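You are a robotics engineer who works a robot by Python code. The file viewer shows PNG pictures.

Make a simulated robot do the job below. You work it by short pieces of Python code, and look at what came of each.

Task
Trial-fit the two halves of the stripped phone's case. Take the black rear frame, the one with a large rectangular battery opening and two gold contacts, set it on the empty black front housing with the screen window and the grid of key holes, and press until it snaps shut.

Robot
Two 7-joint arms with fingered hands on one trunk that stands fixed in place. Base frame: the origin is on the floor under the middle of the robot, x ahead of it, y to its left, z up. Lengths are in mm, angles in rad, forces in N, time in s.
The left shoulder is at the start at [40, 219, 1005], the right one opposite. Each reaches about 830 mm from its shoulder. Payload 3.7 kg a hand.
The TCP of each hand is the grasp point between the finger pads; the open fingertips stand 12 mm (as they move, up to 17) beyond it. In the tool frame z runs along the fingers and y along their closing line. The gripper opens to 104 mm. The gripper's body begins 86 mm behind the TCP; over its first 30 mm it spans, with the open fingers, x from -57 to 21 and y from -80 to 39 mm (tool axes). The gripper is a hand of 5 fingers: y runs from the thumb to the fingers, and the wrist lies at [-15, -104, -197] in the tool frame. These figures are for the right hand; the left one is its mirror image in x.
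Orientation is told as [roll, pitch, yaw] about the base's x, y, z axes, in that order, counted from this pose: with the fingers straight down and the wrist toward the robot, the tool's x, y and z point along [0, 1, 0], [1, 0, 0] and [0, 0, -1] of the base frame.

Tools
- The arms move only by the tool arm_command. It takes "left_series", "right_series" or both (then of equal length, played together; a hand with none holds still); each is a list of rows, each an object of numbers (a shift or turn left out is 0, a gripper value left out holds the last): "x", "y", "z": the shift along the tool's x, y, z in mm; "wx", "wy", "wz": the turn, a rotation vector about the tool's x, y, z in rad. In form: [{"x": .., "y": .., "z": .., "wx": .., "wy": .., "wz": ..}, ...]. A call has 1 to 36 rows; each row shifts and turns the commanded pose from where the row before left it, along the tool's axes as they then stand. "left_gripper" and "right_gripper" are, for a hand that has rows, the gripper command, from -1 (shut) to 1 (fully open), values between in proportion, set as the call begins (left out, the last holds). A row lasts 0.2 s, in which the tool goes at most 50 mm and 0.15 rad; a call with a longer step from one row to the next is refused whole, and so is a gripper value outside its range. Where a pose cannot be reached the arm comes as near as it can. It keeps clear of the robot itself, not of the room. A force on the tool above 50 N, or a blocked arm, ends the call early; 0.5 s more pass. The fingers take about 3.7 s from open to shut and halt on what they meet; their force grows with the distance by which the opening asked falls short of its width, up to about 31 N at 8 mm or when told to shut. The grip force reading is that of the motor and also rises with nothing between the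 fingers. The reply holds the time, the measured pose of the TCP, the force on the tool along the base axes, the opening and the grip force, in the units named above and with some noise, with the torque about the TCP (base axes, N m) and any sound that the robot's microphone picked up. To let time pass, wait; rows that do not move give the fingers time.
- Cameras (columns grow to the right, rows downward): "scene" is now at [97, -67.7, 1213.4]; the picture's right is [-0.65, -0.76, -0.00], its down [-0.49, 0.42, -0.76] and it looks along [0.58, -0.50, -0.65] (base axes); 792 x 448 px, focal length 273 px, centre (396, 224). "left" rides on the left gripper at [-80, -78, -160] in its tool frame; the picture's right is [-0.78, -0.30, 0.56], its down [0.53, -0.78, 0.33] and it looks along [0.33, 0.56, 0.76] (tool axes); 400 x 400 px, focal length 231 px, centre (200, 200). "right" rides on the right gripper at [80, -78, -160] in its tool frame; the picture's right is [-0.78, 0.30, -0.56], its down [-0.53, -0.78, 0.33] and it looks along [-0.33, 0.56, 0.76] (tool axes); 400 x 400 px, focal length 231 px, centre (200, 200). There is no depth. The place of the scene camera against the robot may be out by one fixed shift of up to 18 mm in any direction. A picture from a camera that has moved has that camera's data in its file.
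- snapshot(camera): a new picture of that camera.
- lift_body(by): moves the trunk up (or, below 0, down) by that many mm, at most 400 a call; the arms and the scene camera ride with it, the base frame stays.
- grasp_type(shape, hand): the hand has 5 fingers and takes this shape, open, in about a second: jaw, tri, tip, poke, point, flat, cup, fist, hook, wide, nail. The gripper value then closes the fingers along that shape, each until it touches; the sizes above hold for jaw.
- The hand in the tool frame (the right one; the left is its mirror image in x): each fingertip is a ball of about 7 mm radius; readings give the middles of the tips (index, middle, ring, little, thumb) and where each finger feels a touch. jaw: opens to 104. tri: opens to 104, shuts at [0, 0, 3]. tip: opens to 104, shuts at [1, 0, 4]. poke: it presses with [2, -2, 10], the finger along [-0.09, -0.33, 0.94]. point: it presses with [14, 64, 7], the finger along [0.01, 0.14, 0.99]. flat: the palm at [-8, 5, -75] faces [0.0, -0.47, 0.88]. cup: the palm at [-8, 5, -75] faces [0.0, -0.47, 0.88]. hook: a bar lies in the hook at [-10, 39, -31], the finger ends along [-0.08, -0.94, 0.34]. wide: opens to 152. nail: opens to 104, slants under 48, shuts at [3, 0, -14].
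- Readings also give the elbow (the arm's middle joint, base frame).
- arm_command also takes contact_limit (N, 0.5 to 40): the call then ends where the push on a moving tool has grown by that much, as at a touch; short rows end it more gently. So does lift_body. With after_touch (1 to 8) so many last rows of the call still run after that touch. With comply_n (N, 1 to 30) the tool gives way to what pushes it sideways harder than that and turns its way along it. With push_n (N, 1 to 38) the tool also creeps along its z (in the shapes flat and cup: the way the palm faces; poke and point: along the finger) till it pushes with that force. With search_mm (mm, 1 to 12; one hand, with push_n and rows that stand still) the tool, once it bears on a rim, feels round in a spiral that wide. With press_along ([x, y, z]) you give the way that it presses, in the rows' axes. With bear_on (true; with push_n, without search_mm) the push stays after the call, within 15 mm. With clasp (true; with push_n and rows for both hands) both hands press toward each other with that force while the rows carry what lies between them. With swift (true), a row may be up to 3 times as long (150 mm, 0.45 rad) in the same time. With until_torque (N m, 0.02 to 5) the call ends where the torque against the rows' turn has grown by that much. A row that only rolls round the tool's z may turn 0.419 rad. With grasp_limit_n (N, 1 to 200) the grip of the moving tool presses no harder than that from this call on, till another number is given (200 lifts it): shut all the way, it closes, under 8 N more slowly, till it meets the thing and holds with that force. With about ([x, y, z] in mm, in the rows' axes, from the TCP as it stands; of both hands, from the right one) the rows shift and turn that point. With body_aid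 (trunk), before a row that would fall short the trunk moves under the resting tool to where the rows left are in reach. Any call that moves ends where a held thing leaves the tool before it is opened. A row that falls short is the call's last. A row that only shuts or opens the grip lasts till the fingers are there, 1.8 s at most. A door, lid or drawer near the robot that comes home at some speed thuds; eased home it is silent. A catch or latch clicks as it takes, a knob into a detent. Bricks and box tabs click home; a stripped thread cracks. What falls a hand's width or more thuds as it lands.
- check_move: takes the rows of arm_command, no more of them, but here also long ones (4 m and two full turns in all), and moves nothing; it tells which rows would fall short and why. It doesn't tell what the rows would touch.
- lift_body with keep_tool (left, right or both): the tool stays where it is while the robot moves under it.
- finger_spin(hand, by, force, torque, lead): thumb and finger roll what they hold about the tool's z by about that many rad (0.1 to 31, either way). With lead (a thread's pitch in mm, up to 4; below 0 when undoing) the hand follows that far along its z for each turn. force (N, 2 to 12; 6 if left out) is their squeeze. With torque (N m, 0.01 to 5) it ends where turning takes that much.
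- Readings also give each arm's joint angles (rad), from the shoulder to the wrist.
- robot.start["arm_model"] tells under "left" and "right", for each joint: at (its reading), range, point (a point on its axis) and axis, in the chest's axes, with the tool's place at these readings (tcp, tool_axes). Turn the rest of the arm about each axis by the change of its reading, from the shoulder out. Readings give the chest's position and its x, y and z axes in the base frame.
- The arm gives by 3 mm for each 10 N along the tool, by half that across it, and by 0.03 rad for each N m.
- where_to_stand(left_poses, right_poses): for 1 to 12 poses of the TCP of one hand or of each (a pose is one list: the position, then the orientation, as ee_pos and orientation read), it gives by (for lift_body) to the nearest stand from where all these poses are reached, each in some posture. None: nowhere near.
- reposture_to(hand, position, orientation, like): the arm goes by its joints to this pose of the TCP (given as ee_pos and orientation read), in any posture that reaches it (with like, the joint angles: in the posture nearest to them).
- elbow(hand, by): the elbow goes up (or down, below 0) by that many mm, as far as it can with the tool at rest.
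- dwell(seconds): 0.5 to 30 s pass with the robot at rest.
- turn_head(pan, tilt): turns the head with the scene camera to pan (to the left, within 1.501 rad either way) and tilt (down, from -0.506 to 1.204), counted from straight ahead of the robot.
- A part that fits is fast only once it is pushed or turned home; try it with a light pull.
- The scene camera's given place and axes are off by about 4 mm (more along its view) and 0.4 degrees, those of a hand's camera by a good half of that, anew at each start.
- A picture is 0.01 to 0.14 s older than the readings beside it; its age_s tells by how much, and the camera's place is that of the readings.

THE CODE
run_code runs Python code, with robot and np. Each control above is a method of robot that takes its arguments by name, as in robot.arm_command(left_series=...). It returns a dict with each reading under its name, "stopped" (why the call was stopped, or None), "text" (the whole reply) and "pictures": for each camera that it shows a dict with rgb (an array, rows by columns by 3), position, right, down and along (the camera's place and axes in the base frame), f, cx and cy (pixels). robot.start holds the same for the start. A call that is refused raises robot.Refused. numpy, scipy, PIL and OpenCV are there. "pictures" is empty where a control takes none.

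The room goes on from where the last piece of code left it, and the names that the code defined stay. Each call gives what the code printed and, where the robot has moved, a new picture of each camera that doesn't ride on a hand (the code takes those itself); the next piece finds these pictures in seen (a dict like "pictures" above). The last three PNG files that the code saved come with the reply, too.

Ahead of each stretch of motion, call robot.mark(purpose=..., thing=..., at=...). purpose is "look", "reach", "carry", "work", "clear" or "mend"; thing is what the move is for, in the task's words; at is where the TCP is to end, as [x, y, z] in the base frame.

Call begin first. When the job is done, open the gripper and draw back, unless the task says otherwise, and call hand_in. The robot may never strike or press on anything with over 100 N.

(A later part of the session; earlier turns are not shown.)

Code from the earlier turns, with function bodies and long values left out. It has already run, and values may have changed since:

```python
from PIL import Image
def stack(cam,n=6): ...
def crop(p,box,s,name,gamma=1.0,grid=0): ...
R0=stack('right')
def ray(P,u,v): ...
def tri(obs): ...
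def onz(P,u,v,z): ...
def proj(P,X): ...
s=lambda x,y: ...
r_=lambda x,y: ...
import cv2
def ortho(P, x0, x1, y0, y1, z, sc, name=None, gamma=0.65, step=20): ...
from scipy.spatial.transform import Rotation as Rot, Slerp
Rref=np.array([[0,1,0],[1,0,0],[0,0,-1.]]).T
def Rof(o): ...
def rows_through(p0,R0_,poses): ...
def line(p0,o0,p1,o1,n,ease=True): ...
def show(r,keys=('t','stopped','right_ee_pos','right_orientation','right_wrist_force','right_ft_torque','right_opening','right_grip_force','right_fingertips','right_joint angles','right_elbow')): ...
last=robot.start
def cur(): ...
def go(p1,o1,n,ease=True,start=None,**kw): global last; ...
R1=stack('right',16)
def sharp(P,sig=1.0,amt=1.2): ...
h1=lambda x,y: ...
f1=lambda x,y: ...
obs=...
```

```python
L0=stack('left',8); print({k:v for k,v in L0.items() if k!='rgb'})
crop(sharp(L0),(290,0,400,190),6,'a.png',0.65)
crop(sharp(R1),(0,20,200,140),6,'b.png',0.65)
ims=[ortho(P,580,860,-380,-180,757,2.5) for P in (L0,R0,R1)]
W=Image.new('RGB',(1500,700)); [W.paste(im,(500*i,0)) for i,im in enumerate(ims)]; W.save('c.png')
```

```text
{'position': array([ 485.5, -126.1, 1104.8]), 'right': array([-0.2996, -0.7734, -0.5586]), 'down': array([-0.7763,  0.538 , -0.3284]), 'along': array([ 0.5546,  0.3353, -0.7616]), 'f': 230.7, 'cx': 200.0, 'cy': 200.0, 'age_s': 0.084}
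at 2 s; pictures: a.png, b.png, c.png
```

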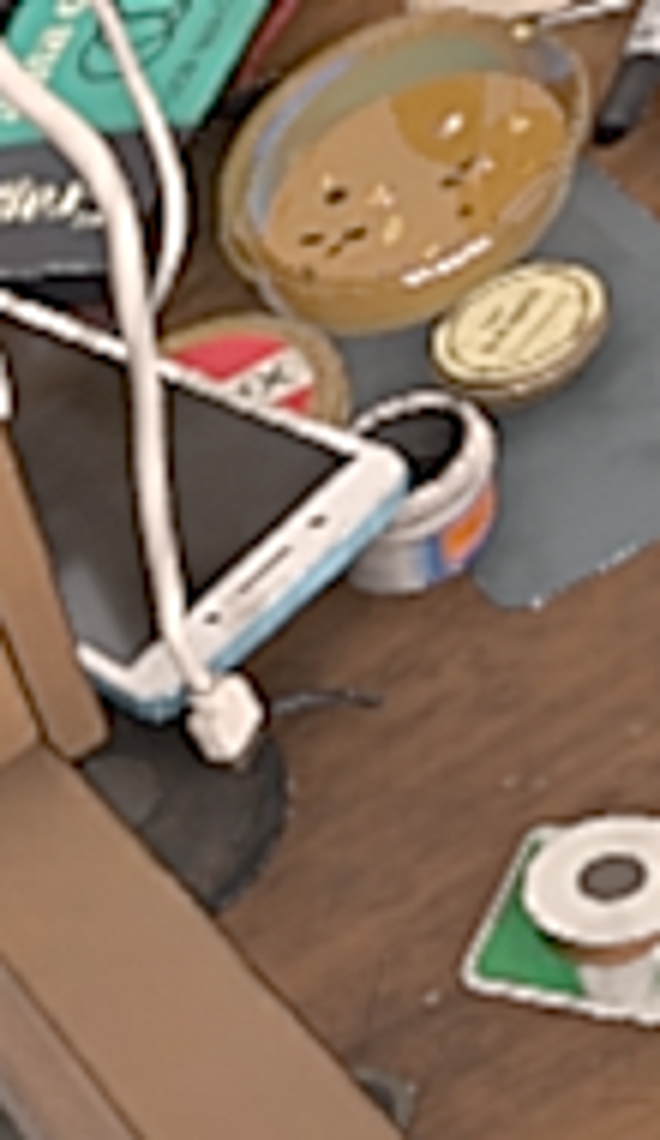

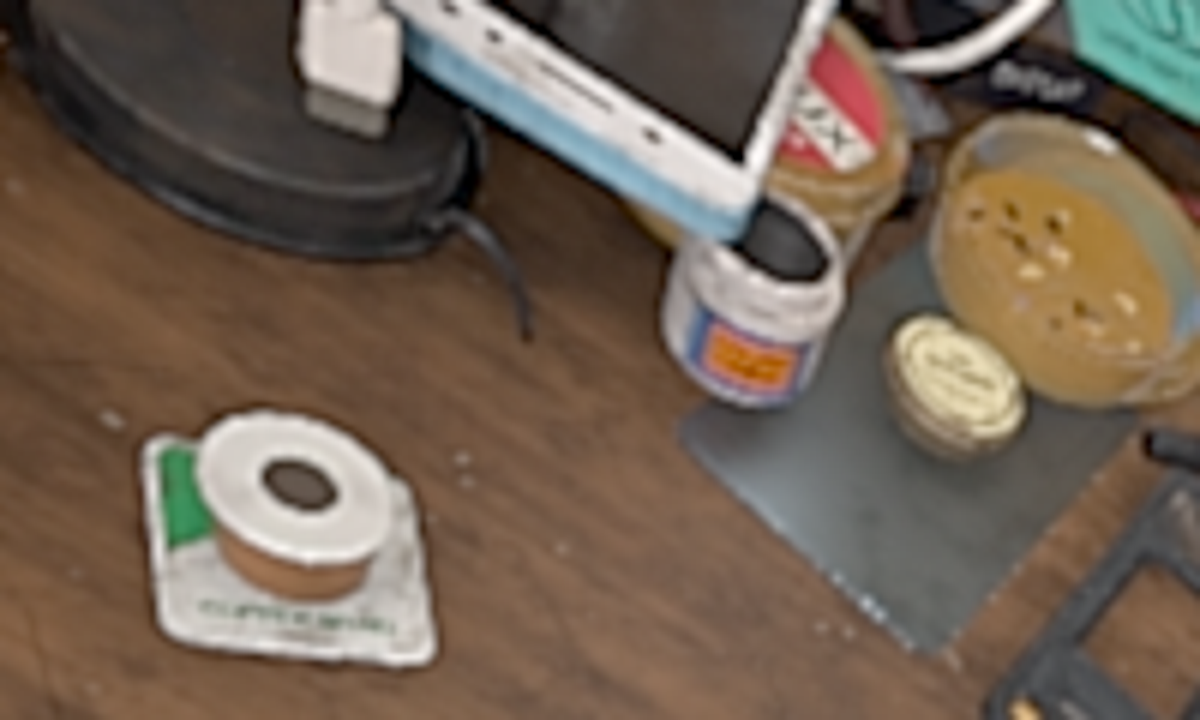

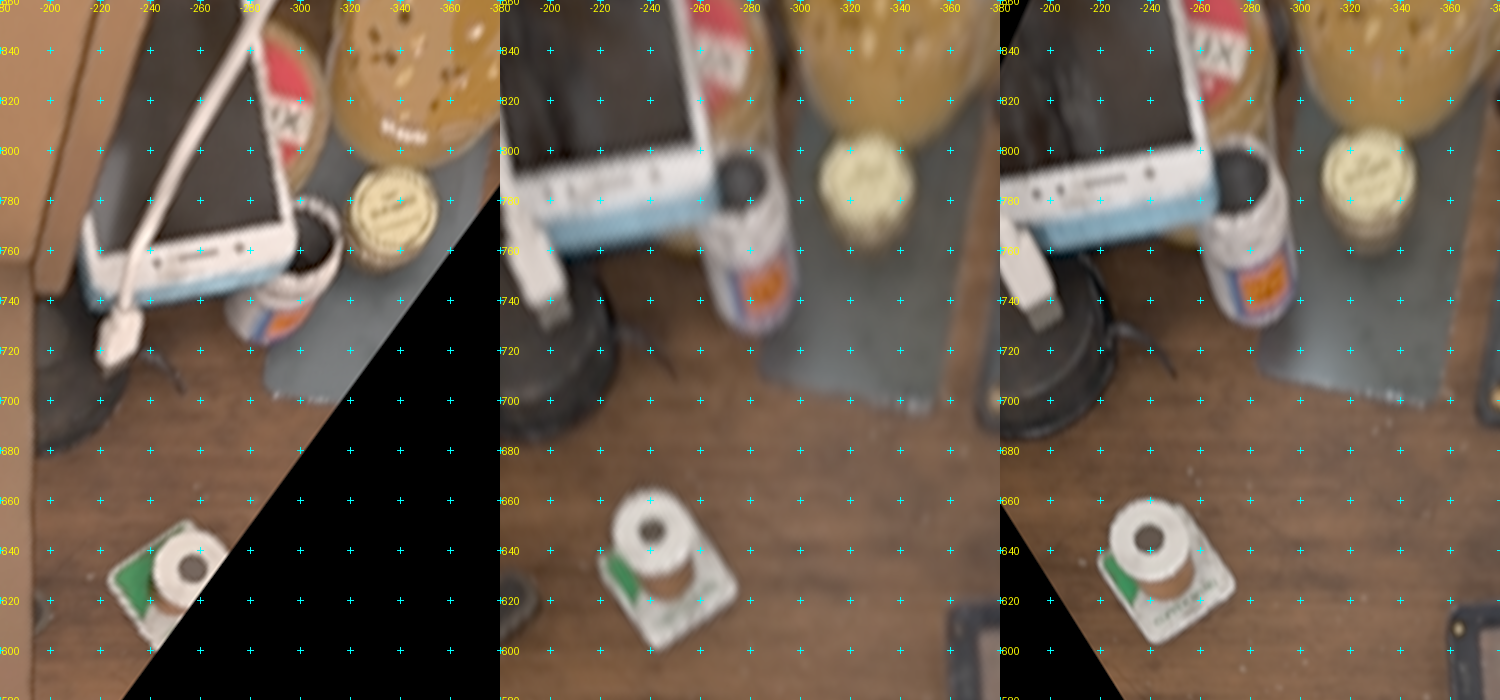

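```python
l0=lambda x,y:(L0,290+x/6,y/6)
q1=lambda x,y:(R1,x/6,20+y/6)
for k,o in {'speck':[l0(432,998),q1(110,420)],'speck2':[l0(509,781),q1(462,459)],'spool':[l0(612,878),q1(299,484)],'plug':[l0(225,720),q1(350,50)],'phonecam':[l0(318,521),q1(651,135)],'wire':[l0(381,701),q1(527,338)],'cap':[l0(520,330),q1(958,377)]}.items():
    x,e=tri(o); print(k,x.round(1),np.round(e,1))
for roll in (-0.45,-0.5,-0.55):
    print(roll,robot.where_to_stand(right_poses=[[697,-396,769,roll,0,-0.15]])['text'],robot.where_to_stand(right_poses=[[591,-459,777,roll,0,1.66]])['text'])
    p,o=cur()
    poses=[([697,-396,805],Rof([roll,0,-0.15])),([697,-396,769],Rof([roll,0,-0.15])),([697,-396,805],Rof([roll,0,-0.15])),([635,-420,815],Rof([roll,0,0.5])),([600,-445,810],Rof([roll,0,1.1])),([591,-459,800],Rof([roll,0,1.66])),([596,-464,772],Rof([roll,0,1.7]))]
    print(robot.check_move(right_series=rows_through(p,Rof(o),poses))['text'].split('\n')[0])
robot.mark(purpose='reach',thing='black rear frame',at=[697,-396,770])
last=robot.grasp_type(shape='tip',hand='right'); show(last)
R1b=stack('right',4); crop(R1b,(0,0,400,400),2,'a.png',0.65)
```

```text
speck [ 628.6 -215.3  763. ] [1.7 1.7]
speck2 [ 664.5 -257.4  762.7] [1.7 1.7]
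spool [ 623.3 -248.4  782.7] [1.8 1.8]
plug [ 695.5 -215.2  802.4] [1.7 1.7]
phonecam [ 725.  -256.6  804.8] [1.7 1.7]
wire [ 699.9 -252.1  764.9] [1.6 1.6]
cap [ 759.1 -326.4  777.3] [2.3 2.3]
-0.45 by: 0.0 by: None
right hand would fall short: row 1, 2, 3, 4, 6, 7 (row 1: joint 1, 2 at its end (1 is at the shoulder); short by 33.0 mm and 0.087 rad; the last pose is in reach with the trunk moved by -50.0 mm; with body_aid the robot looks for a place from which the rows are in reach)
-0.5 by: 0.0 by: None
right hand would fall short: row 1, 2, 3, 4, 6, 7 (row 1: joint 1, 2 at its end (1 is at the shoulder); short by 36.0 mm and 0.105 rad; another posture of the arm reaches the last pose; with body_aid the robot looks for a place from which the rows are in reach)
-0.55 by: 0.0 by: None
right hand would fall short: row 1, 2, 3, 4, 6, 7 (row 1: joint 1, 2 at its end (1 is at the shoulder); short by 38.0 mm and 0.122 rad; another posture of the arm reaches the last pose; with body_aid the robot looks for a place from which the rows are in reach)
t: 3.3
right_ee_pos: [528.0, -417.6, 850.7]
right_orientation: [0.003, 0.0, -0.071]
right_wrist_force: [-0.3, -0.3, -0.6]
right_ft_torque: [0.0, 0.03, 0.02]
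right_opening: 97.7
right_grip_force: 0.1
right_shape: tip
right_fingertips: [[0.0, 58.3, 2.4], [-8.7, -3.1, -42.1], [-25.0, -6.6, -52.8], [-35.8, -9.3, -54.9], [0.0, -59.1, 2.8]]
right_joint angles: [-0.592, 2.087, 0.377, 1.693, 1.62, -0.684, 0.586]
right_elbow: [146.7, -490.3, 1128.3]
trunk travel left (down, up): [-242.0, 229.0]
chest position: [1.6, -2.9, 1005.0]
head pan, tilt: [-0.71, 0.7]
at 4 s; pictures: scene, a.png
```

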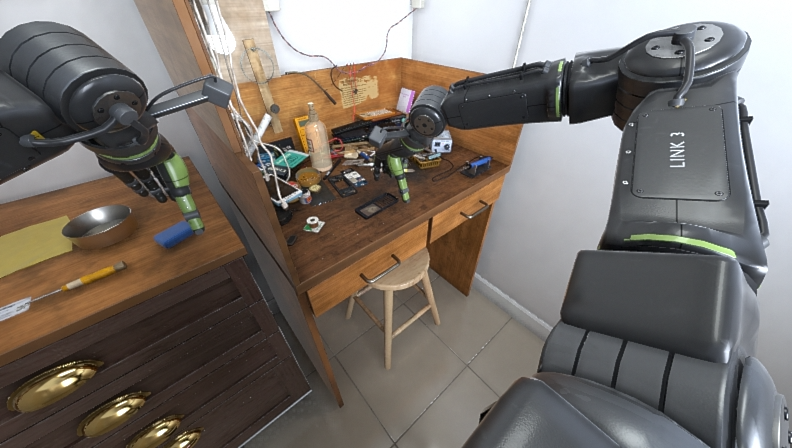

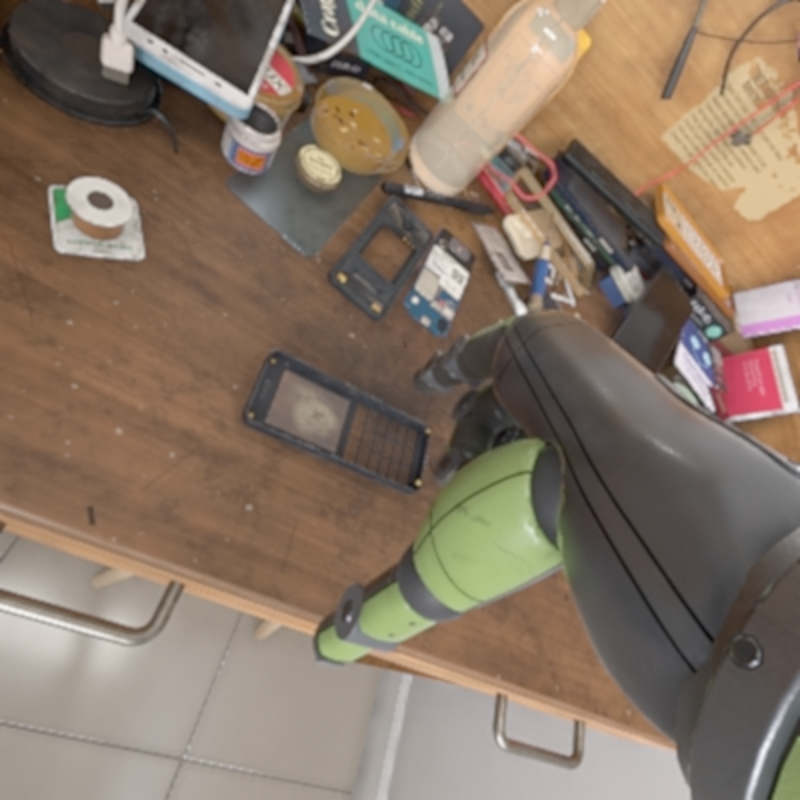

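```python
from scipy.optimize import least_squares
M=robot.start['arm_model']['right']; q0=np.array(M['at']); PT=np.array(M['point']); AX=np.array(M['axis']); AX/=np.linalg.norm(AX,axis=1)[:,None]; RG=np.array(M['range'])
chest=np.array([1.6,-2.9,1005.])
def fk(q,dz=0):
    R=np.eye(3);t=np.zeros(3);pts=[]
    for i in range(7):
        pts.append(R@PT[i]+t)
        Ri=Rot.from_rotvec(AX[i]*(q[i]-q0[i])).as_matrix(); ti=PT[i]-Ri@PT[i]
        t=R@ti+t;R=R@Ri
    c=chest+[0,0,dz]
    return R@np.array(M['tcp'])+t+c, R@np.array(M['tool_axes']).T, np.array(pts)+c
qc=np.array(last['right_joint angles']); print(fk(qc)[0],fk(qc)[2].round())
def ik(p,o,qi,ez=None,dz=0):
    Rt=Rof(o)
    def f(q):
        a,R,pts=fk(q,dz); r=list(a-p)+list(200*Rot.from_matrix(Rt.T@R).as_rotvec())
        if ez is not None: r.append(0.02*(pts[3][2]-ez))
        return r
    s_=least_squares(f,np.clip(qi,RG[:,0]+1e-3,RG[:,1]-1e-3),bounds=(RG[:,0],RG[:,1])); return s_.x,np.linalg.norm(s_.fun[:6])
np.set_printoptions(suppress=True,linewidth=160)
for roll in (-0.45,-0.6):
  for nm,p,yaw in (('grasp',[697,-396,769],-0.15),('place',[591,-459,777],1.66)):
    q=qc
    for ez in (1150,1100,1050,1000,950,900,850):
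        q,e=ik(np.array(p),[roll,0,yaw],q,ez); print(roll,nm,ez,q.round(2),round(e,1),fk(q)[2][3].round(),np.minimum(q-RG[:,0],RG[:,1]-q).min().round(2))
```

```text
[ 526.37393972 -417.5379805   854.04581291] [[  40. -151. 1006.]
 [  40. -220. 1006.]
 [  67. -302. 1045.]
 [ 147. -492. 1132.]
 [ 240. -482. 1111.]
 [ 421. -425. 1051.]
 [ 454. -427. 1007.]]
-0.45 grasp 1150 [-1.15  2.57  0.55  1.21  1.27 -0.64  0.93] 45.0 [ 295. -384. 1102.] 0.0
-0.45 grasp 1100 [-1.15  2.57  0.55  1.21  1.27 -0.64  0.93] 45.0 [ 295. -384. 1102.] 0.0
-0.45 grasp 1050 [-1.15  2.57  0.55  1.21  1.27 -0.64  0.93] 45.0 [ 295. -384. 1102.] 0.0
-0.45 grasp 1000 [-1.15  2.57  0.55  1.21  1.27 -0.64  0.93] 45.0 [ 295. -384. 1102.] 0.0
-0.45 grasp 950 [-1.15  2.57  0.55  1.21  1.27 -0.64  0.93] 45.0 [ 295. -384. 1102.] 0.0
-0.45 grasp 900 [-1.15  2.57  0.55  1.21  1.27 -0.64  0.93] 45.0 [ 295. -384. 1102.] 0.0
-0.45 grasp 850 [-1.15  2.57  0.55  1.21  1.27 -0.64  0.93] 45.0 [ 295. -384. 1102.] 0.0
-0.45 place 1150 [-1.15  2.46 -0.    0.84  0.53  1.2   0.49] 19.7 [ 273. -420. 1089.] 0.0
-0.45 place 1100 [-1.15  2.46 -0.    0.84  0.53  1.2   0.49] 19.7 [ 273. -420. 1089.] 0.0
-0.45 place 1050 [-1.15  2.46  0.    0.84  0.53  1.2   0.49] 19.7 [ 273. -420. 1089.] 0.0
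-0.45 place 1000 [-1.15  2.46  0.    0.84  0.52  1.2   0.49] 19.7 [ 273. -420. 1089.] 0.0
-0.45 place 950 [-1.15  2.46  0.    0.84  0.52  1.2   0.49] 19.7 [ 273. -420. 1089.] 0.0
-0.45 place 900 [-1.15  2.46  0.    0.84  0.52  1.2   0.49] 19.7 [ 273. -420. 1089.] 0.0
-0.45 place 850 [-1.15  2.46  0.    0.84  0.52  1.2   0.49] 19.7 [ 273. -420. 1089.] 0.0
-0.6 grasp 1150 [-1.15  2.57  0.57  1.27  1.12 -0.73  0.97] 55.3 [ 296. -383. 1102.] 0.0
-0.6 grasp 1100 [-1.15  2.57  0.57  1.27  1.12 -0.73  0.97] 55.3 [ 296. -383. 1102.] 0.0
-0.6 grasp 1050 [-1.15  2.57  0.57  1.27  1.12 -0.73  0.97] 55.3 [ 296. -383. 1102.] 0.0
-0.6 grasp 1000 [-1.15  2.57  0.57  1.27  1.12 -0.73  0.97] 55.3 [ 296. -383. 1102.] 0.0
-0.6 grasp 950 [-1.15  2.57  0.57  1.27  1.12 -0.73  0.97] 55.3 [ 296. -383. 1102.] 0.0
-0.6 grasp 900 [-1.15  2.57  0.57  1.27  1.12 -0.73  0.97] 55.3 [ 296. -383. 1102.] 0.0
-0.6 grasp 850 [-1.15  2.57  0.57  1.27  1.12 -0.73  0.97] 55.3 [ 296. -383. 1102.] 0.0
-0.6 place 1150 [-1.15  2.42 -0.    0.88  0.63  1.16  0.32] 10.0 [ 266. -429. 1085.] 0.0
-0.6 place 1100 [-1.15  2.42 -0.    0.88  0.63  1.16  0.32] 10.0 [ 266. -429. 1085.] 0.0
-0.6 place 1050 [-1.15  2.42  0.    0.88  0.62  1.16  0.32] 10.0 [ 266. -429. 1085.] 0.0
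-0.6 place 1000 [-1.15  2.42  0.    0.88  0.62  1.16  0.32] 10.0 [ 266. -429. 1085.] 0.0
-0.6 place 950 [-1.15  2.42  0.    0.88  0.62  1.16  0.32] 10.0 [ 266. -429. 1085.] 0.0
-0.6 place 900 [-1.15  2.42  0.    0.88  0.62  1.16  0.32] 10.0 [ 266. -430. 1085.] 0.0
-0.6 place 850 [-1.15  2.42  0.    0.88  0.62  1.16  0.32] 10.0 [ 266. -430. 1085.] 0.0
at 4 s; pictures: none, as the robot has not moved
```

```python
pc,oc=cur()
q=qc
for ez in (1130,1100,1075,1050,1025,1000,975,950,900,850):
    q,e=ik(pc,oc,q,ez); print('here',ez,q.round(2),round(e,1),fk(q)[2][3].round())
for roll in (-0.45,-0.6):
  for nm,p,yaw in (('grasp',[697,-396,769],-0.15),('place',[591,-459,777],1.66)):
    q=np.array([1.5,0.7,-1.3,1.0,1.4,-0.3 if nm=='grasp' else 1.0,0.6])
    for ez in (1100,1050,1000,950,900,850):
        q,e=ik(np.array(p),[roll,0,yaw],q,ez); print(roll,nm,ez,q.round(2),round(e,1),fk(q)[2][3].round(),np.minimum(q-RG[:,0],RG[:,1]-q).min().round(2))
```

```text
here 1130 [-0.61  2.09  0.39  1.68  1.62 -0.68  0.58] 0.0 [ 149. -492. 1130.]
here 1100 [-0.73  1.99  0.6   1.68  1.52 -0.8   0.58] 0.0 [ 145. -505. 1100.]
here 1075 [-0.88  1.92  0.82  1.68  1.45 -0.89  0.57] 0.0 [ 144. -512. 1075.]
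here 1050 [-1.1   1.87  1.11  1.68  1.39 -0.98  0.56] 0.0 [ 144. -517. 1050.]
here 1025 [-1.15  1.87  1.18  1.68  1.37 -1.    0.55] 0.0 [ 144. -518. 1045.]
here 1000 [-1.15  1.87  1.18  1.68  1.37 -1.    0.55] 0.0 [ 144. -518. 1045.]
here 975 [-1.15  1.87  1.18  1.68  1.37 -1.    0.55] 0.0 [ 144. -518. 1045.]
here 950 [-1.15  1.87  1.18  1.68  1.37 -1.    0.55] 0.0 [ 144. -518. 1045.]
here 900 [-1.15  1.87  1.18  1.68  1.37 -1.    0.55] 0.0 [ 144. -518. 1045.]
here 850 [-1.15  1.87  1.18  1.68  1.37 -1.    0.55] 0.0 [ 144. -518. 1045.]
-0.45 grasp 1100 [ 1.81  0.39 -2.57  0.84  1.58 -0.74  0.65] 0.0 [ 333. -331. 1062.] 0.0
-0.45 grasp 1050 [ 1.77  0.44 -2.39  0.84  1.43 -0.81  0.64] 0.0 [ 330. -344. 1050.] 0.17
-0.45 grasp 1000 [ 1.56  0.55 -1.79  0.84  1.   -1.02  0.54] 0.0 [ 321. -369. 1000.] 0.77
-0.45 grasp 950 [ 1.34  0.54 -1.24  0.84  0.63 -1.17  0.39] 0.0 [ 317. -366.  950.] 0.8
-0.45 grasp 900 [ 1.15  0.41 -0.62  0.84  0.19 -1.27  0.16] 0.0 [ 317. -335.  900.] 0.74
-0.45 grasp 850 [ 1.07  0.14  0.08  0.84 -0.37 -1.24 -0.16] 0.0 [ 326. -265.  873.] 0.54
-0.45 place 1100 [ 1.72  0.76 -2.57  0.49  0.08  1.39  0.69] 0.1 [ 277. -431. 1025.] 0.0
-0.45 place 1050 [ 1.72  0.76 -2.57  0.48  0.08  1.4   0.69] 0.0 [ 277. -431. 1025.] 0.0
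-0.45 place 1000 [ 1.57  0.84 -1.91  0.48 -0.49  1.42  0.82] 0.0 [ 266. -444. 1000.] 0.45
-0.45 place 950 [ 1.26  0.78 -0.72  0.48 -1.46  1.62  0.96] 0.0 [ 268. -435.  950.] 0.39
-0.45 place 900 [ 1.2   0.59  0.22  0.49 -2.36  1.83  0.88] 0.0 [ 291. -399.  929.] 0.18
-0.45 place 850 [ 1.19  0.59  0.22  0.49 -2.36  1.83  0.88] 0.1 [ 291. -399.  929.] 0.18
-0.6 grasp 1100 [ 1.78  0.34 -2.57  0.82  1.44 -0.83  0.7 ] 0.0 [ 340. -315. 1054.] 0.0
-0.6 grasp 1050 [ 1.77  0.36 -2.5   0.82  1.38 -0.86  0.7 ] 0.0 [ 339. -320. 1050.] 0.07
-0.6 grasp 1000 [ 1.57  0.49 -1.87  0.82  0.91 -1.08  0.58] 0.0 [ 330. -351. 1000.] 0.7
-0.6 grasp 950 [ 1.36  0.49 -1.31  0.82  0.53 -1.21  0.41] 0.0 [ 324. -352.  950.] 0.79
-0.6 grasp 900 [ 1.16  0.38 -0.71  0.82  0.09 -1.28  0.18] 0.0 [ 321. -325.  900.] 0.73
-0.6 grasp 850 [ 1.06  0.1   0.06  0.82 -0.53 -1.21 -0.15] 0.0 [ 326. -251.  869.] 0.5
-0.6 place 1100 [ 1.82  0.88 -2.57  0.74  0.09  1.19  0.55] 0.0 [ 248. -458. 1042.] 0.0
-0.6 place 1050 [ 1.82  0.88 -2.57  0.74  0.09  1.19  0.55] 0.0 [ 248. -458. 1042.] 0.0
-0.6 place 1000 [ 1.56  0.99 -1.85  0.74 -0.49  1.23  0.76] 0.0 [ 229. -475. 1000.] 0.71
-0.6 place 950 [ 1.22  0.97 -1.04  0.74 -1.04  1.38  0.91] 0.0 [ 226. -472.  950.] 0.63
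-0.6 place 900 [ 1.    0.78 -0.22  0.74 -1.69  1.63  0.96] 0.0 [ 244. -439.  900.] 0.38
-0.6 place 850 [ 1.02  0.58  0.33  0.74 -2.26  1.83  0.88] 0.0 [ 274. -398.  885.] 0.18
at 4 s; pictures: none, as the robot has not moved
```

```python
tp=np.array([[0,58,10],[0,-59,10],[80,-78,-160],[-15,-104,-197]])
for tgt,ez in (([690,-395,830],1000),([690,-395,830],950),([690,-395,830],900),([690,-395,830],1040)):
    qt,e=ik(np.array(tgt),[-0.55,0,-0.15],np.array([1.5,0.5,-1.7,0.9,1,-1,0.5]),ez); print(tgt,ez,qt.round(2),e.round(2))
    for t in np.linspace(0,1,9):
        a,R,pts=fk(qc*(1-t)+qt*t); print('  ',round(t,2),a.round(),(tp@R.T+a).round().astype(int).tolist(),pts[3].round())
```

```text
[690, -395, 830] 1000 [ 1.54  0.57 -1.51  0.92  0.76 -1.26  0.43] 0.0
   0.0 [ 526. -418.  854.] [[584, -422, 844], [468, -413, 844], [454, -332, 1014], [421, -425, 1051]] [ 147. -492. 1132.]
   0.12 [ 493. -541.  855.] [[549, -559, 848], [437, -523, 843], [437, -437, 1010], [382, -518, 1047]] [  92. -519. 1099.]
   0.25 [ 454. -612.  814.] [[506, -639, 805], [402, -585, 802], [419, -506, 973], [351, -578, 1008]] [  63. -534. 1047.]
   0.38 [ 439. -628.  748.] [[488, -659, 734], [389, -596, 741], [420, -531, 916], [348, -600, 950]] [  64. -536.  988.]
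   0.5 [ 458. -599.  687.] [[506, -628, 668], [407, -568, 685], [449, -510, 860], [381, -582, 896]] [  95. -525.  937.]
   0.62 [ 504. -544.  655.] [[554, -568, 633], [451, -517, 656], [498, -454, 828], [439, -532, 868]] [ 150. -502.  908.]
   0.75 [ 567. -483.  664.] [[618, -502, 644], [510, -464, 666], [553, -378, 828], [507, -459, 878]] [ 215. -467.  909.]
   0.88 [ 632. -432.  722.] [[687, -448, 705], [574, -421, 720], [601, -300, 862], [565, -375, 927]] [ 276. -424.  941.]
   1.0 [ 690. -395.  830.] [[747, -409, 821], [631, -391, 821], [636, -233, 925], [601, -290, 1006]] [ 319. -373. 1000.]
[690, -395, 830] 950 [ 1.33  0.51 -1.    0.92  0.41 -1.37  0.26] 0.0
   0.0 [ 526. -418.  854.] [[584, -422, 844], [468, -413, 844], [454, -332, 1014], [421, -425, 1051]] [ 147. -492. 1132.]
   0.12 [ 501. -540.  866.] [[557, -556, 861], [445, -525, 852], [438, -431, 1016], [385, -513, 1055]] [  94. -520. 1097.]
   0.25 [ 466. -621.  838.] [[519, -646, 833], [413, -597, 823], [421, -502, 986], [355, -574, 1026]] [  65. -535. 1043.]
   0.38 [ 449. -652.  782.] [[499, -682, 774], [398, -624, 770], [420, -534, 935], [350, -601, 975]] [  64. -536.  983.]
   0.5 [ 463. -639.  723.] [[512, -669, 711], [411, -610, 715], [445, -526, 881], [377, -593, 924]] [  92. -524.  928.]
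   0.62 [ 506. -593.  686.] [[556, -620, 671], [452, -567, 682], [492, -480, 845], [432, -551, 893]] [ 143. -498.  892.]
   0.75 [ 568. -529.  688.] [[620, -551, 672], [512, -510, 685], [549, -407, 839], [499, -481, 895]] [ 206. -461.  883.]
   0.88 [ 634. -461.  736.] [[689, -478, 722], [576, -450, 731], [600, -321, 867], [561, -391, 935]] [ 270. -414.  903.]
   1.0 [ 690. -395.  830.] [[747, -409, 821], [631, -391, 821], [636, -233, 925], [601, -290, 1006]] [ 321. -359.  950.]
[690, -395, 830] 900 [ 1.15  0.3  -0.35  0.92 -0.1  -1.42 -0.03] 0.0
   0.0 [ 526. -418.  854.] [[584, -422, 844], [468, -413, 844], [454, -332, 1014], [421, -425, 1051]] [ 147. -492. 1132.]
   0.12 [ 512. -542.  883.] [[569, -556, 881], [456, -530, 865], [437, -428, 1023], [386, -510, 1064]] [  94. -522. 1090.]
   0.25 [ 482. -634.  870.] [[537, -657, 872], [429, -616, 849], [420, -502, 1000], [355, -573, 1043]] [  64. -536. 1029.]
   0.38 [ 462. -683.  824.] [[514, -711, 825], [411, -659, 803], [417, -543, 952], [346, -606, 998]] [  63. -534.  961.]
   0.5 [ 470. -686.  765.] [[521, -716, 763], [420, -659, 748], [439, -545, 897], [368, -605, 946]] [  92. -515.  900.]
   0.62 [ 510. -647.  720.] [[561, -676, 714], [457, -622, 707], [486, -508, 855], [420, -569, 909]] [ 145. -481.  858.]
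   0.75 [ 571. -578.  711.] [[624, -603, 701], [516, -557, 701], [545, -436, 842], [489, -501, 904]] [ 210. -433.  842.]
   0.88 [ 637. -490.  747.] [[692, -510, 737], [579, -478, 739], [600, -341, 867], [556, -405, 937]] [ 275. -374.  857.]
   1.0 [ 690. -395.  830.] [[747, -409, 821], [631, -391, 821], [636, -233, 925], [601, -290, 1006]] [ 327. -307.  900.]
[690, -395, 830] 1040 [ 1.71  0.55 -1.91  0.92  1.03 -1.13  0.54] 0.0
   0.0 [ 526. -418.  854.] [[584, -422, 844], [468, -413, 844], [454, -332, 1014], [421, -425, 1051]] [ 147. -492. 1132.]
   0.12 [ 486. -542.  845.] [[541, -561, 836], [431, -522, 834], [435, -442, 1005], [378, -523, 1039]] [  90. -520. 1099.]
   0.25 [ 445. -604.  791.] [[495, -632, 779], [394, -574, 783], [416, -510, 959], [345, -583, 989]] [  61. -535. 1044.]
   0.38 [ 433. -604.  715.] [[480, -634, 698], [384, -570, 714], [420, -526, 894], [346, -596, 921]] [  65. -536.  984.]
   0.5 [ 455. -558.  652.] [[503, -585, 629], [405, -526, 657], [453, -493, 836], [384, -568, 864]] [ 102. -523.  935.]
   0.62 [ 503. -494.  624.] [[552, -515, 599], [450, -468, 631], [503, -426, 807], [446, -508, 840]] [ 162. -498.  913.]
   0.75 [ 564. -437.  640.] [[615, -453, 616], [507, -419, 646], [556, -348, 814], [513, -433, 858]] [ 228. -463.  925.]
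   0.88 [ 630. -404.  706.] [[684, -418, 687], [571, -394, 706], [600, -279, 853], [568, -357, 915]] [ 286. -419.  970.]
   1.0 [ 690. -395.  830.] [[747, -409, 821], [631, -391, 821], [636, -233, 925], [601, -290, 1006]] [ 319. -368. 1040.]
at 4 s; pictures: none, as the robot has not moved
```

```python
for dz in (0,-50,-100,-130,-160,-200):
  for roll in (-0.35,-0.45,-0.6):
    out=[]
    for p,yaw in (([697,-396,769],-0.15),([591,-459,777],1.66)):
        q,e=ik(np.array(p),[roll,0,yaw],qc,None,dz); out.append((round(e,1),q.round(2).tolist()))
    print(dz,roll,out)
from scipy.optimize import minimize
PG=np.array([697,-396,805]); RGp=Rof([-0.55,0,-0.15])
def cost(qt,verbose=False):
    L=0;pen=0;prev=None
    for t in np.linspace(0,1,11):
        a,R,pts=fk(qc*(1-t)+qt*t); tips=tp@R.T+a
        if prev is not None: L+=np.linalg.norm(a-prev[0])+100*np.linalg.norm(Rot.from_matrix(prev[1].T@R).as_rotvec())
        prev=(a,R); pen+=max(0,828-tips[:,2].min())**2
        if verbose: print('  ',round(t,2),a.round(),tips.round().astype(int).tolist(),pts[3].round(),Rot.from_matrix(R@Rref.T).as_euler('xyz').round(2))
    L+=np.linalg.norm(a-PG)+100*np.linalg.norm(Rot.from_matrix(RGp.T@R).as_rotvec())
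    return L+pen
bnds=[(0.9,2.4),(0.3,1.3),(-2.2,0),(0.4,2.3),(-2.5,2.5),(-1.8,1.8),(-2.5,2.5)]
res=minimize(cost,np.array([1.5,1.2,-1.3,1.7,1.2,-1.1,0.5]),bounds=bnds,method='SLSQP',options=dict(maxiter=200)); print(res.x.round(2),res.fun); cost(res.x,True)
```

```text
0 -0.35 [(np.float64(39.2), [-1.15, 2.57, 0.53, 1.18, 1.4, -0.57, 0.88]), (np.float64(27.6), [-1.15, 2.48, -0.0, 0.82, 0.47, 1.22, 0.59])]
0 -0.45 [(np.float64(45.0), [-1.15, 2.57, 0.55, 1.21, 1.27, -0.64, 0.93]), (np.float64(19.7), [-1.15, 2.46, -0.0, 0.84, 0.53, 1.2, 0.49])]
0 -0.6 [(np.float64(55.3), [-1.15, 2.57, 0.57, 1.27, 1.12, -0.73, 0.97]), (np.float64(10.0), [-1.15, 2.42, -0.0, 0.88, 0.62, 1.16, 0.32])]
-50 -0.35 [(np.float64(23.6), [-1.15, 2.57, 0.66, 1.09, 1.49, -0.72, 0.69]), (np.float64(16.9), [-1.15, 2.5, -0.0, 0.66, 0.46, 1.39, 0.68])]
-50 -0.45 [(np.float64(29.2), [-1.15, 2.57, 0.68, 1.13, 1.35, -0.78, 0.75]), (np.float64(8.2), [-1.15, 2.48, -0.0, 0.68, 0.51, 1.37, 0.59])]
-50 -0.6 [(np.float64(39.0), [-1.15, 2.57, 0.7, 1.2, 1.19, -0.85, 0.8]), (np.float64(0.0), [-1.14, 2.32, 0.31, 0.77, 0.26, 1.25, 0.55])]
-100 -0.35 [(np.float64(14.5), [-1.15, 2.57, 0.82, 0.99, 1.51, -0.87, 0.54]), (np.float64(11.5), [-1.15, 2.52, -0.0, 0.5, 0.47, 1.55, 0.77])]
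-100 -0.45 [(np.float64(19.6), [-1.15, 2.57, 0.83, 1.05, 1.38, -0.92, 0.6]), (np.float64(2.0), [-1.15, 2.5, -0.0, 0.52, 0.51, 1.53, 0.69])]
-100 -0.6 [(np.float64(28.4), [-1.15, 2.57, 0.84, 1.12, 1.21, -0.98, 0.66]), (np.float64(0.0), [-1.02, 2.4, 0.1, 0.76, 0.42, 1.33, 0.55])]
-130 -0.35 [(np.float64(12.0), [-1.15, 2.57, 0.92, 0.94, 1.49, -0.96, 0.47]), (np.float64(16.0), [-1.15, 2.36, 0.75, 0.54, 2.86, -1.53, -2.14])]
-130 -0.45 [(np.float64(16.6), [-1.15, 2.57, 0.93, 1.0, 1.37, -1.0, 0.52]), (np.float64(0.9), [-1.15, 2.51, -0.0, 0.42, 0.52, 1.61, 0.75])]
-130 -0.6 [(np.float64(24.7), [-1.15, 2.57, 0.93, 1.08, 1.21, -1.05, 0.57]), (np.float64(0.0), [-0.98, 2.41, 0.1, 0.72, 0.39, 1.38, 0.61])]
-160 -0.35 [(np.float64(11.5), [-1.15, 2.57, 1.03, 0.89, 1.46, -1.04, 0.41]), (np.float64(15.0), [-1.15, 2.4, 0.77, 0.43, 2.86, -1.63, -2.13])]
-160 -0.45 [(np.float64(15.7), [-1.15, 2.57, 1.03, 0.95, 1.35, -1.07, 0.45]), (np.float64(5.8), [-1.15, 2.36, 0.82, 0.46, 2.86, -1.59, -2.18])]
-160 -0.6 [(np.float64(22.9), [-1.15, 2.57, 1.02, 1.04, 1.2, -1.12, 0.5]), (np.float64(0.0), [-0.97, 2.37, 0.29, 0.67, 0.19, 1.42, 0.72])]
-200 -0.35 [(np.float64(13.8), [-1.15, 2.57, 1.18, 0.84, 1.39, -1.14, 0.33]), (np.float64(17.4), [-1.15, 2.47, 0.8, 0.26, 2.86, -1.75, -2.11])]
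-200 -0.45 [(np.float64(17.3), [-1.15, 2.57, 1.17, 0.9, 1.29, -1.17, 0.37]), (np.float64(7.1), [-1.15, 2.44, 0.84, 0.28, 2.86, -1.72, -2.16])]
-200 -0.6 [(np.float64(23.4), [-1.15, 2.57, 1.16, 0.99, 1.16, -1.2, 0.4]), (np.float64(0.0), [-0.94, 2.47, 0.06, 0.56, 0.42, 1.54, 0.72])]
[ 0.9   1.3  -0.62  1.87  0.95 -1.22  0.45] 527.9156863274033
   0.0 [ 526. -418.  854.] [[584, -422, 844], [468, -413, 844], [454, -332, 1014], [421, -425, 1051]] [ 147. -492. 1132.] [-0.   -0.   -0.07]
   0.1 [ 509. -458.  867.] [[567, -465, 859], [451, -451, 855], [438, -362, 1021], [400, -452, 1061]] [ 117. -505. 1124.] [-0.04 -0.03 -0.12]
   0.2 [ 492. -489.  873.] [[549, -499, 866], [434, -480, 860], [422, -386, 1024], [380, -473, 1065]] [  92. -515. 1111.] [-0.06 -0.05 -0.17]
   0.3 [ 477. -510.  873.] [[535, -522, 867], [420, -500, 859], [409, -403, 1021], [363, -488, 1063]] [  73. -524. 1092.] [-0.07 -0.06 -0.2 ]
   0.4 [ 467. -522.  869.] [[524, -535, 863], [410, -511, 854], [400, -413, 1015], [352, -496, 1058]] [  60. -531. 1070.] [-0.08 -0.07 -0.21]
   0.5 [ 463. -525.  863.] [[520, -538, 858], [407, -513, 848], [395, -415, 1008], [346, -498, 1051]] [  54. -535. 1046.] [-0.08 -0.09 -0.22]
   0.6 [ 466. -519.  857.] [[523, -532, 853], [409, -509, 841], [394, -409, 1001], [346, -493, 1044]] [  56. -537. 1022.] [-0.09 -0.1  -0.2 ]
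   0.7 [ 474. -507.  855.] [[532, -518, 851], [417, -498, 838], [397, -397, 997], [351, -481, 1039]] [  65. -537. 1000.] [-0.1  -0.11 -0.17]
   0.8 [ 487. -488.  857.] [[546, -497, 855], [431, -482, 839], [404, -379, 995], [360, -464, 1039]] [  80. -534.  981.] [-0.11 -0.13 -0.13]
   0.9 [ 504. -465.  866.] [[563, -471, 866], [448, -462, 847], [411, -355, 998], [371, -441, 1043]] [ 101. -529.  967.] [-0.14 -0.16 -0.08]
   1.0 [ 522. -438.  882.] [[581, -440, 884], [467, -439, 861], [419, -327, 1006], [382, -413, 1054]] [ 126. -522.  960.] [-0.19 -0.2  -0.01]
at 4 s; pictures: none, as the robot has not moved
```

```python
for b1,b2 in ((1.1,1.1),(1.1,0.9)):
    bnds[0]=(b1,2.4);bnds[1]=(0.3,b2)
    res=minimize(cost,np.array([1.1,b2,-0.8,1.7,0.95,-1.2,0.45]),bounds=bnds,method='SLSQP',options=dict(maxiter=200)); print(res.x.round(3).tolist(),res.fun); cost(res.x,True)
```

```text
[1.1, 1.1, -0.704, 1.749, 0.843, -1.434, 0.377] 598.5067537180813
   0.0 [ 526. -418.  854.] [[584, -422, 844], [468, -413, 844], [454, -332, 1014], [421, -425, 1051]] [ 147. -492. 1132.] [-0.   -0.   -0.07]
   0.1 [ 506. -470.  869.] [[564, -479, 861], [448, -462, 857], [437, -372, 1023], [397, -460, 1063]] [ 113. -507. 1121.] [-0.05 -0.03 -0.15]
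   0.2 [ 486. -509.  873.] [[543, -522, 866], [429, -498, 861], [421, -403, 1024], [375, -487, 1066]] [  85. -520. 1101.] [-0.07 -0.05 -0.21]
   0.3 [ 469. -534.  869.] [[526, -549, 862], [413, -520, 856], [409, -424, 1018], [359, -505, 1061]] [  66. -529. 1075.] [-0.08 -0.05 -0.25]
   0.4 [ 460. -546.  860.] [[516, -563, 853], [404, -531, 847], [402, -434, 1009], [350, -515, 1052]] [  57. -535. 1046.] [-0.08 -0.05 -0.27]
   0.5 [ 460. -546.  849.] [[516, -562, 842], [403, -531, 836], [402, -433, 998], [350, -514, 1042]] [  59. -537. 1016.] [-0.08 -0.05 -0.27]
   0.6 [ 468. -534.  842.] [[525, -550, 835], [412, -521, 829], [409, -423, 990], [359, -504, 1034]] [  70. -536.  988.] [-0.09 -0.05 -0.25]
   0.7 [ 485. -515.  841.] [[542, -528, 835], [428, -503, 828], [420, -403, 988], [373, -485, 1032]] [  91. -531.  965.] [-0.1  -0.06 -0.21]
   0.8 [ 507. -488.  850.] [[564, -499, 845], [449, -480, 836], [435, -374, 992], [391, -458, 1039]] [ 119. -523.  951.] [-0.13 -0.08 -0.16]
   0.9 [ 531. -457.  870.] [[589, -464, 866], [473, -453, 854], [449, -340, 1003], [409, -423, 1054]] [ 151. -511.  945.] [-0.19 -0.1  -0.1 ]
   1.0 [ 554. -423.  901.] [[612, -427, 900], [497, -424, 883], [461, -301, 1022], [424, -382, 1078]] [ 186. -497.  950.] [-0.27 -0.14 -0.03]
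[1.1, 0.9, -0.523, 1.667, 0.682, -1.665, 0.248] 651.6668406530742
   0.0 [ 526. -418.  854.] [[584, -422, 844], [468, -413, 844], [454, -332, 1014], [421, -425, 1051]] [ 147. -492. 1132.] [-0.   -0.   -0.07]
   0.1 [ 506. -476.  871.] [[563, -485, 863], [448, -468, 859], [437, -376, 1023], [396, -464, 1065]] [ 110. -510. 1116.] [-0.05 -0.03 -0.15]
   0.2 [ 484. -520.  875.] [[541, -533, 868], [427, -508, 862], [421, -411, 1024], [374, -494, 1067]] [  82. -523. 1090.] [-0.09 -0.05 -0.22]
   0.3 [ 467. -548.  870.] [[523, -565, 863], [410, -534, 857], [409, -434, 1017], [358, -514, 1062]] [  65. -532. 1058.] [-0.1  -0.05 -0.26]
   0.4 [ 457. -562.  858.] [[513, -579, 851], [401, -546, 846], [404, -445, 1006], [351, -524, 1051]] [  59. -537. 1022.] [-0.11 -0.04 -0.29]
   0.5 [ 459. -561.  847.] [[514, -579, 839], [402, -545, 835], [407, -444, 994], [355, -522, 1041]] [  66. -536.  987.] [-0.11 -0.03 -0.29]
   0.6 [ 470. -547.  839.] [[526, -564, 831], [414, -532, 828], [418, -431, 987], [368, -510, 1034]] [  85. -530.  956.] [-0.12 -0.03 -0.28]
   0.7 [ 490. -524.  841.] [[547, -539, 833], [433, -512, 830], [435, -407, 987], [387, -487, 1036]] [ 114. -520.  932.] [-0.13 -0.03 -0.24]
   0.8 [ 515. -493.  855.] [[572, -505, 847], [457, -484, 843], [453, -374, 996], [409, -455, 1048]] [ 150. -505.  919.] [-0.17 -0.04 -0.18]
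   0.9 [ 541. -456.  883.] [[599, -466, 876], [483, -451, 869], [470, -333, 1016], [430, -413, 1072]] [ 191. -486.  918.] [-0.22 -0.06 -0.12]
   1.0 [ 563. -416.  924.] [[621, -423, 920], [505, -415, 909], [481, -287, 1045], [444, -364, 1106]] [ 231. -462.  929.] [-0.3  -0.09 -0.06]
at 4 s; pictures: none, as the robot has not moved
```

```python
qt=np.array([1.1, 1.1, -0.704, 1.749, 0.843, -1.434, 0.377]); a,R,_=fk(qt); ot=Rot.from_matrix(R@Rref.T).as_euler('xyz')
robot.mark(purpose='reach',thing='black rear frame',at=[float(v) for v in a.round()])
last=robot.reposture_to(hand='right',position=[float(v) for v in a],orientation=[float(v) for v in ot],like=qt.tolist()); show(last)
R2=stack('right',8); crop(R2,(0,0,400,400),2,'a.png',0.65)
p,o=cur()
for roll in (-0.5,-0.55):
    poses=line(p,o,[695,-396,805],[roll,0,-0.15],9)+[([697,-396,769],Rof([roll,0,-0.15])),([697,-396,805],Rof([roll,0,-0.15]))]+line([697,-396,805],[roll,0,-0.15],[591,-459,800],[roll,0,1.66],16)+[([594,-462,772],Rof([roll,0,1.68]))]
    print(robot.check_move(right_series=rows_through(p,Rof(o),poses))['text'].split('\n')[0])
```

```text
t: 8.0
right_ee_pos: [553.1, -424.6, 899.9]
right_orientation: [-0.269, -0.139, -0.027]
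right_wrist_force: [-0.7, 0.8, 0.2]
right_ft_torque: [-0.01, 0.02, 0.02]
right_opening: 97.7
right_grip_force: 0.1
right_shape: tip
right_fingertips: [[0.0, 58.3, 2.4], [-8.8, -4.5, -47.2], [-25.0, -7.4, -54.9], [-36.1, -8.4, -60.8], [0.2, -59.9, 2.2]]
right_joint angles: [1.093, 1.091, -0.677, 1.756, 0.834, -1.457, 0.365]
right_elbow: [188.2, -496.2, 947.2]
trunk travel left (down, up): [-242.0, 229.0]
chest position: [2.6, -1.5, 1005.2]
head pan, tilt: [-0.71, 0.7]
every row is in reach
every row is in reach
at 10 s; pictures: scene, a.png
```

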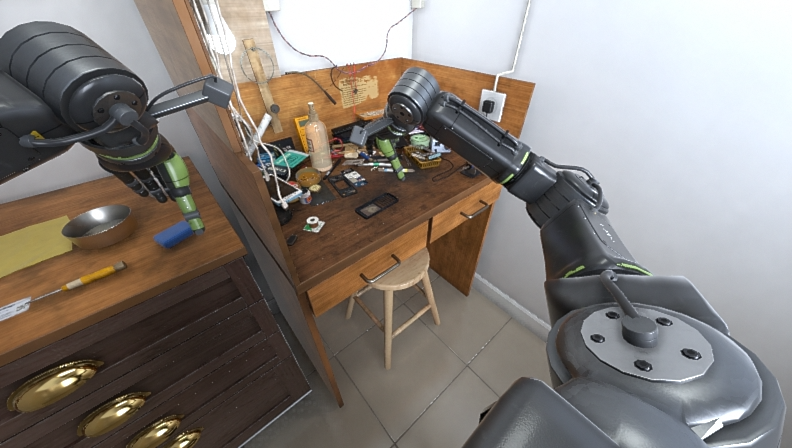

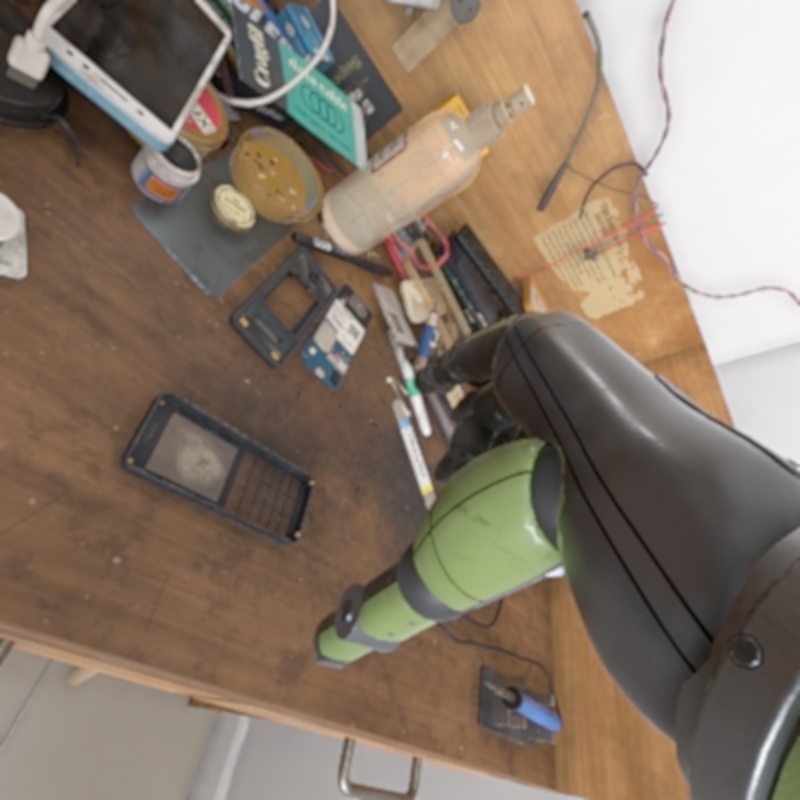

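```python
R2=stack('right',10)
ROLL=-0.52
robot.mark(purpose='reach',thing='black rear frame',at=[695,-396,800])
go([695,-396,800],[ROLL,0,-0.15],9,right_gripper=0.06)
R3=stack('right',12); S3=stack('scene')
crop(R3,(0,0,400,400),3,'a.png',0.65)
ortho(sharp(R3),640,820,-480,-340,766,6,'b.png')
```

```text
t: 16.1
right_ee_pos: [695.9, -393.0, 804.4]
right_orientation: [-0.517, 0.001, -0.148]
right_wrist_force: [-1.0, 0.4, 0.1]
right_ft_torque: [-0.02, -0.02, 0.02]
right_opening: 54.1
right_grip_force: 0.0
right_shape: tip
right_fingertips: [[-0.5, 34.4, 4.8], [-8.8, -4.5, -47.2], [-25.0, -7.4, -54.9], [-35.7, -9.1, -62.0], [0.9, -35.1, 2.6]]
right_joint angles: [1.292, 0.492, -0.955, 0.892, 0.394, -1.323, 0.262]
right_elbow: [318.7, -356.1, 936.8]
right joints allow a turn about the tool's z of: [0.873, -0.698]
trunk travel left (down, up): [-242.0, 229.0]
chest position: [2.7, -1.6, 1003.2]
head pan, tilt: [-0.71, 0.7]
at 16 s; pictures: scene, a.png, b.png
```

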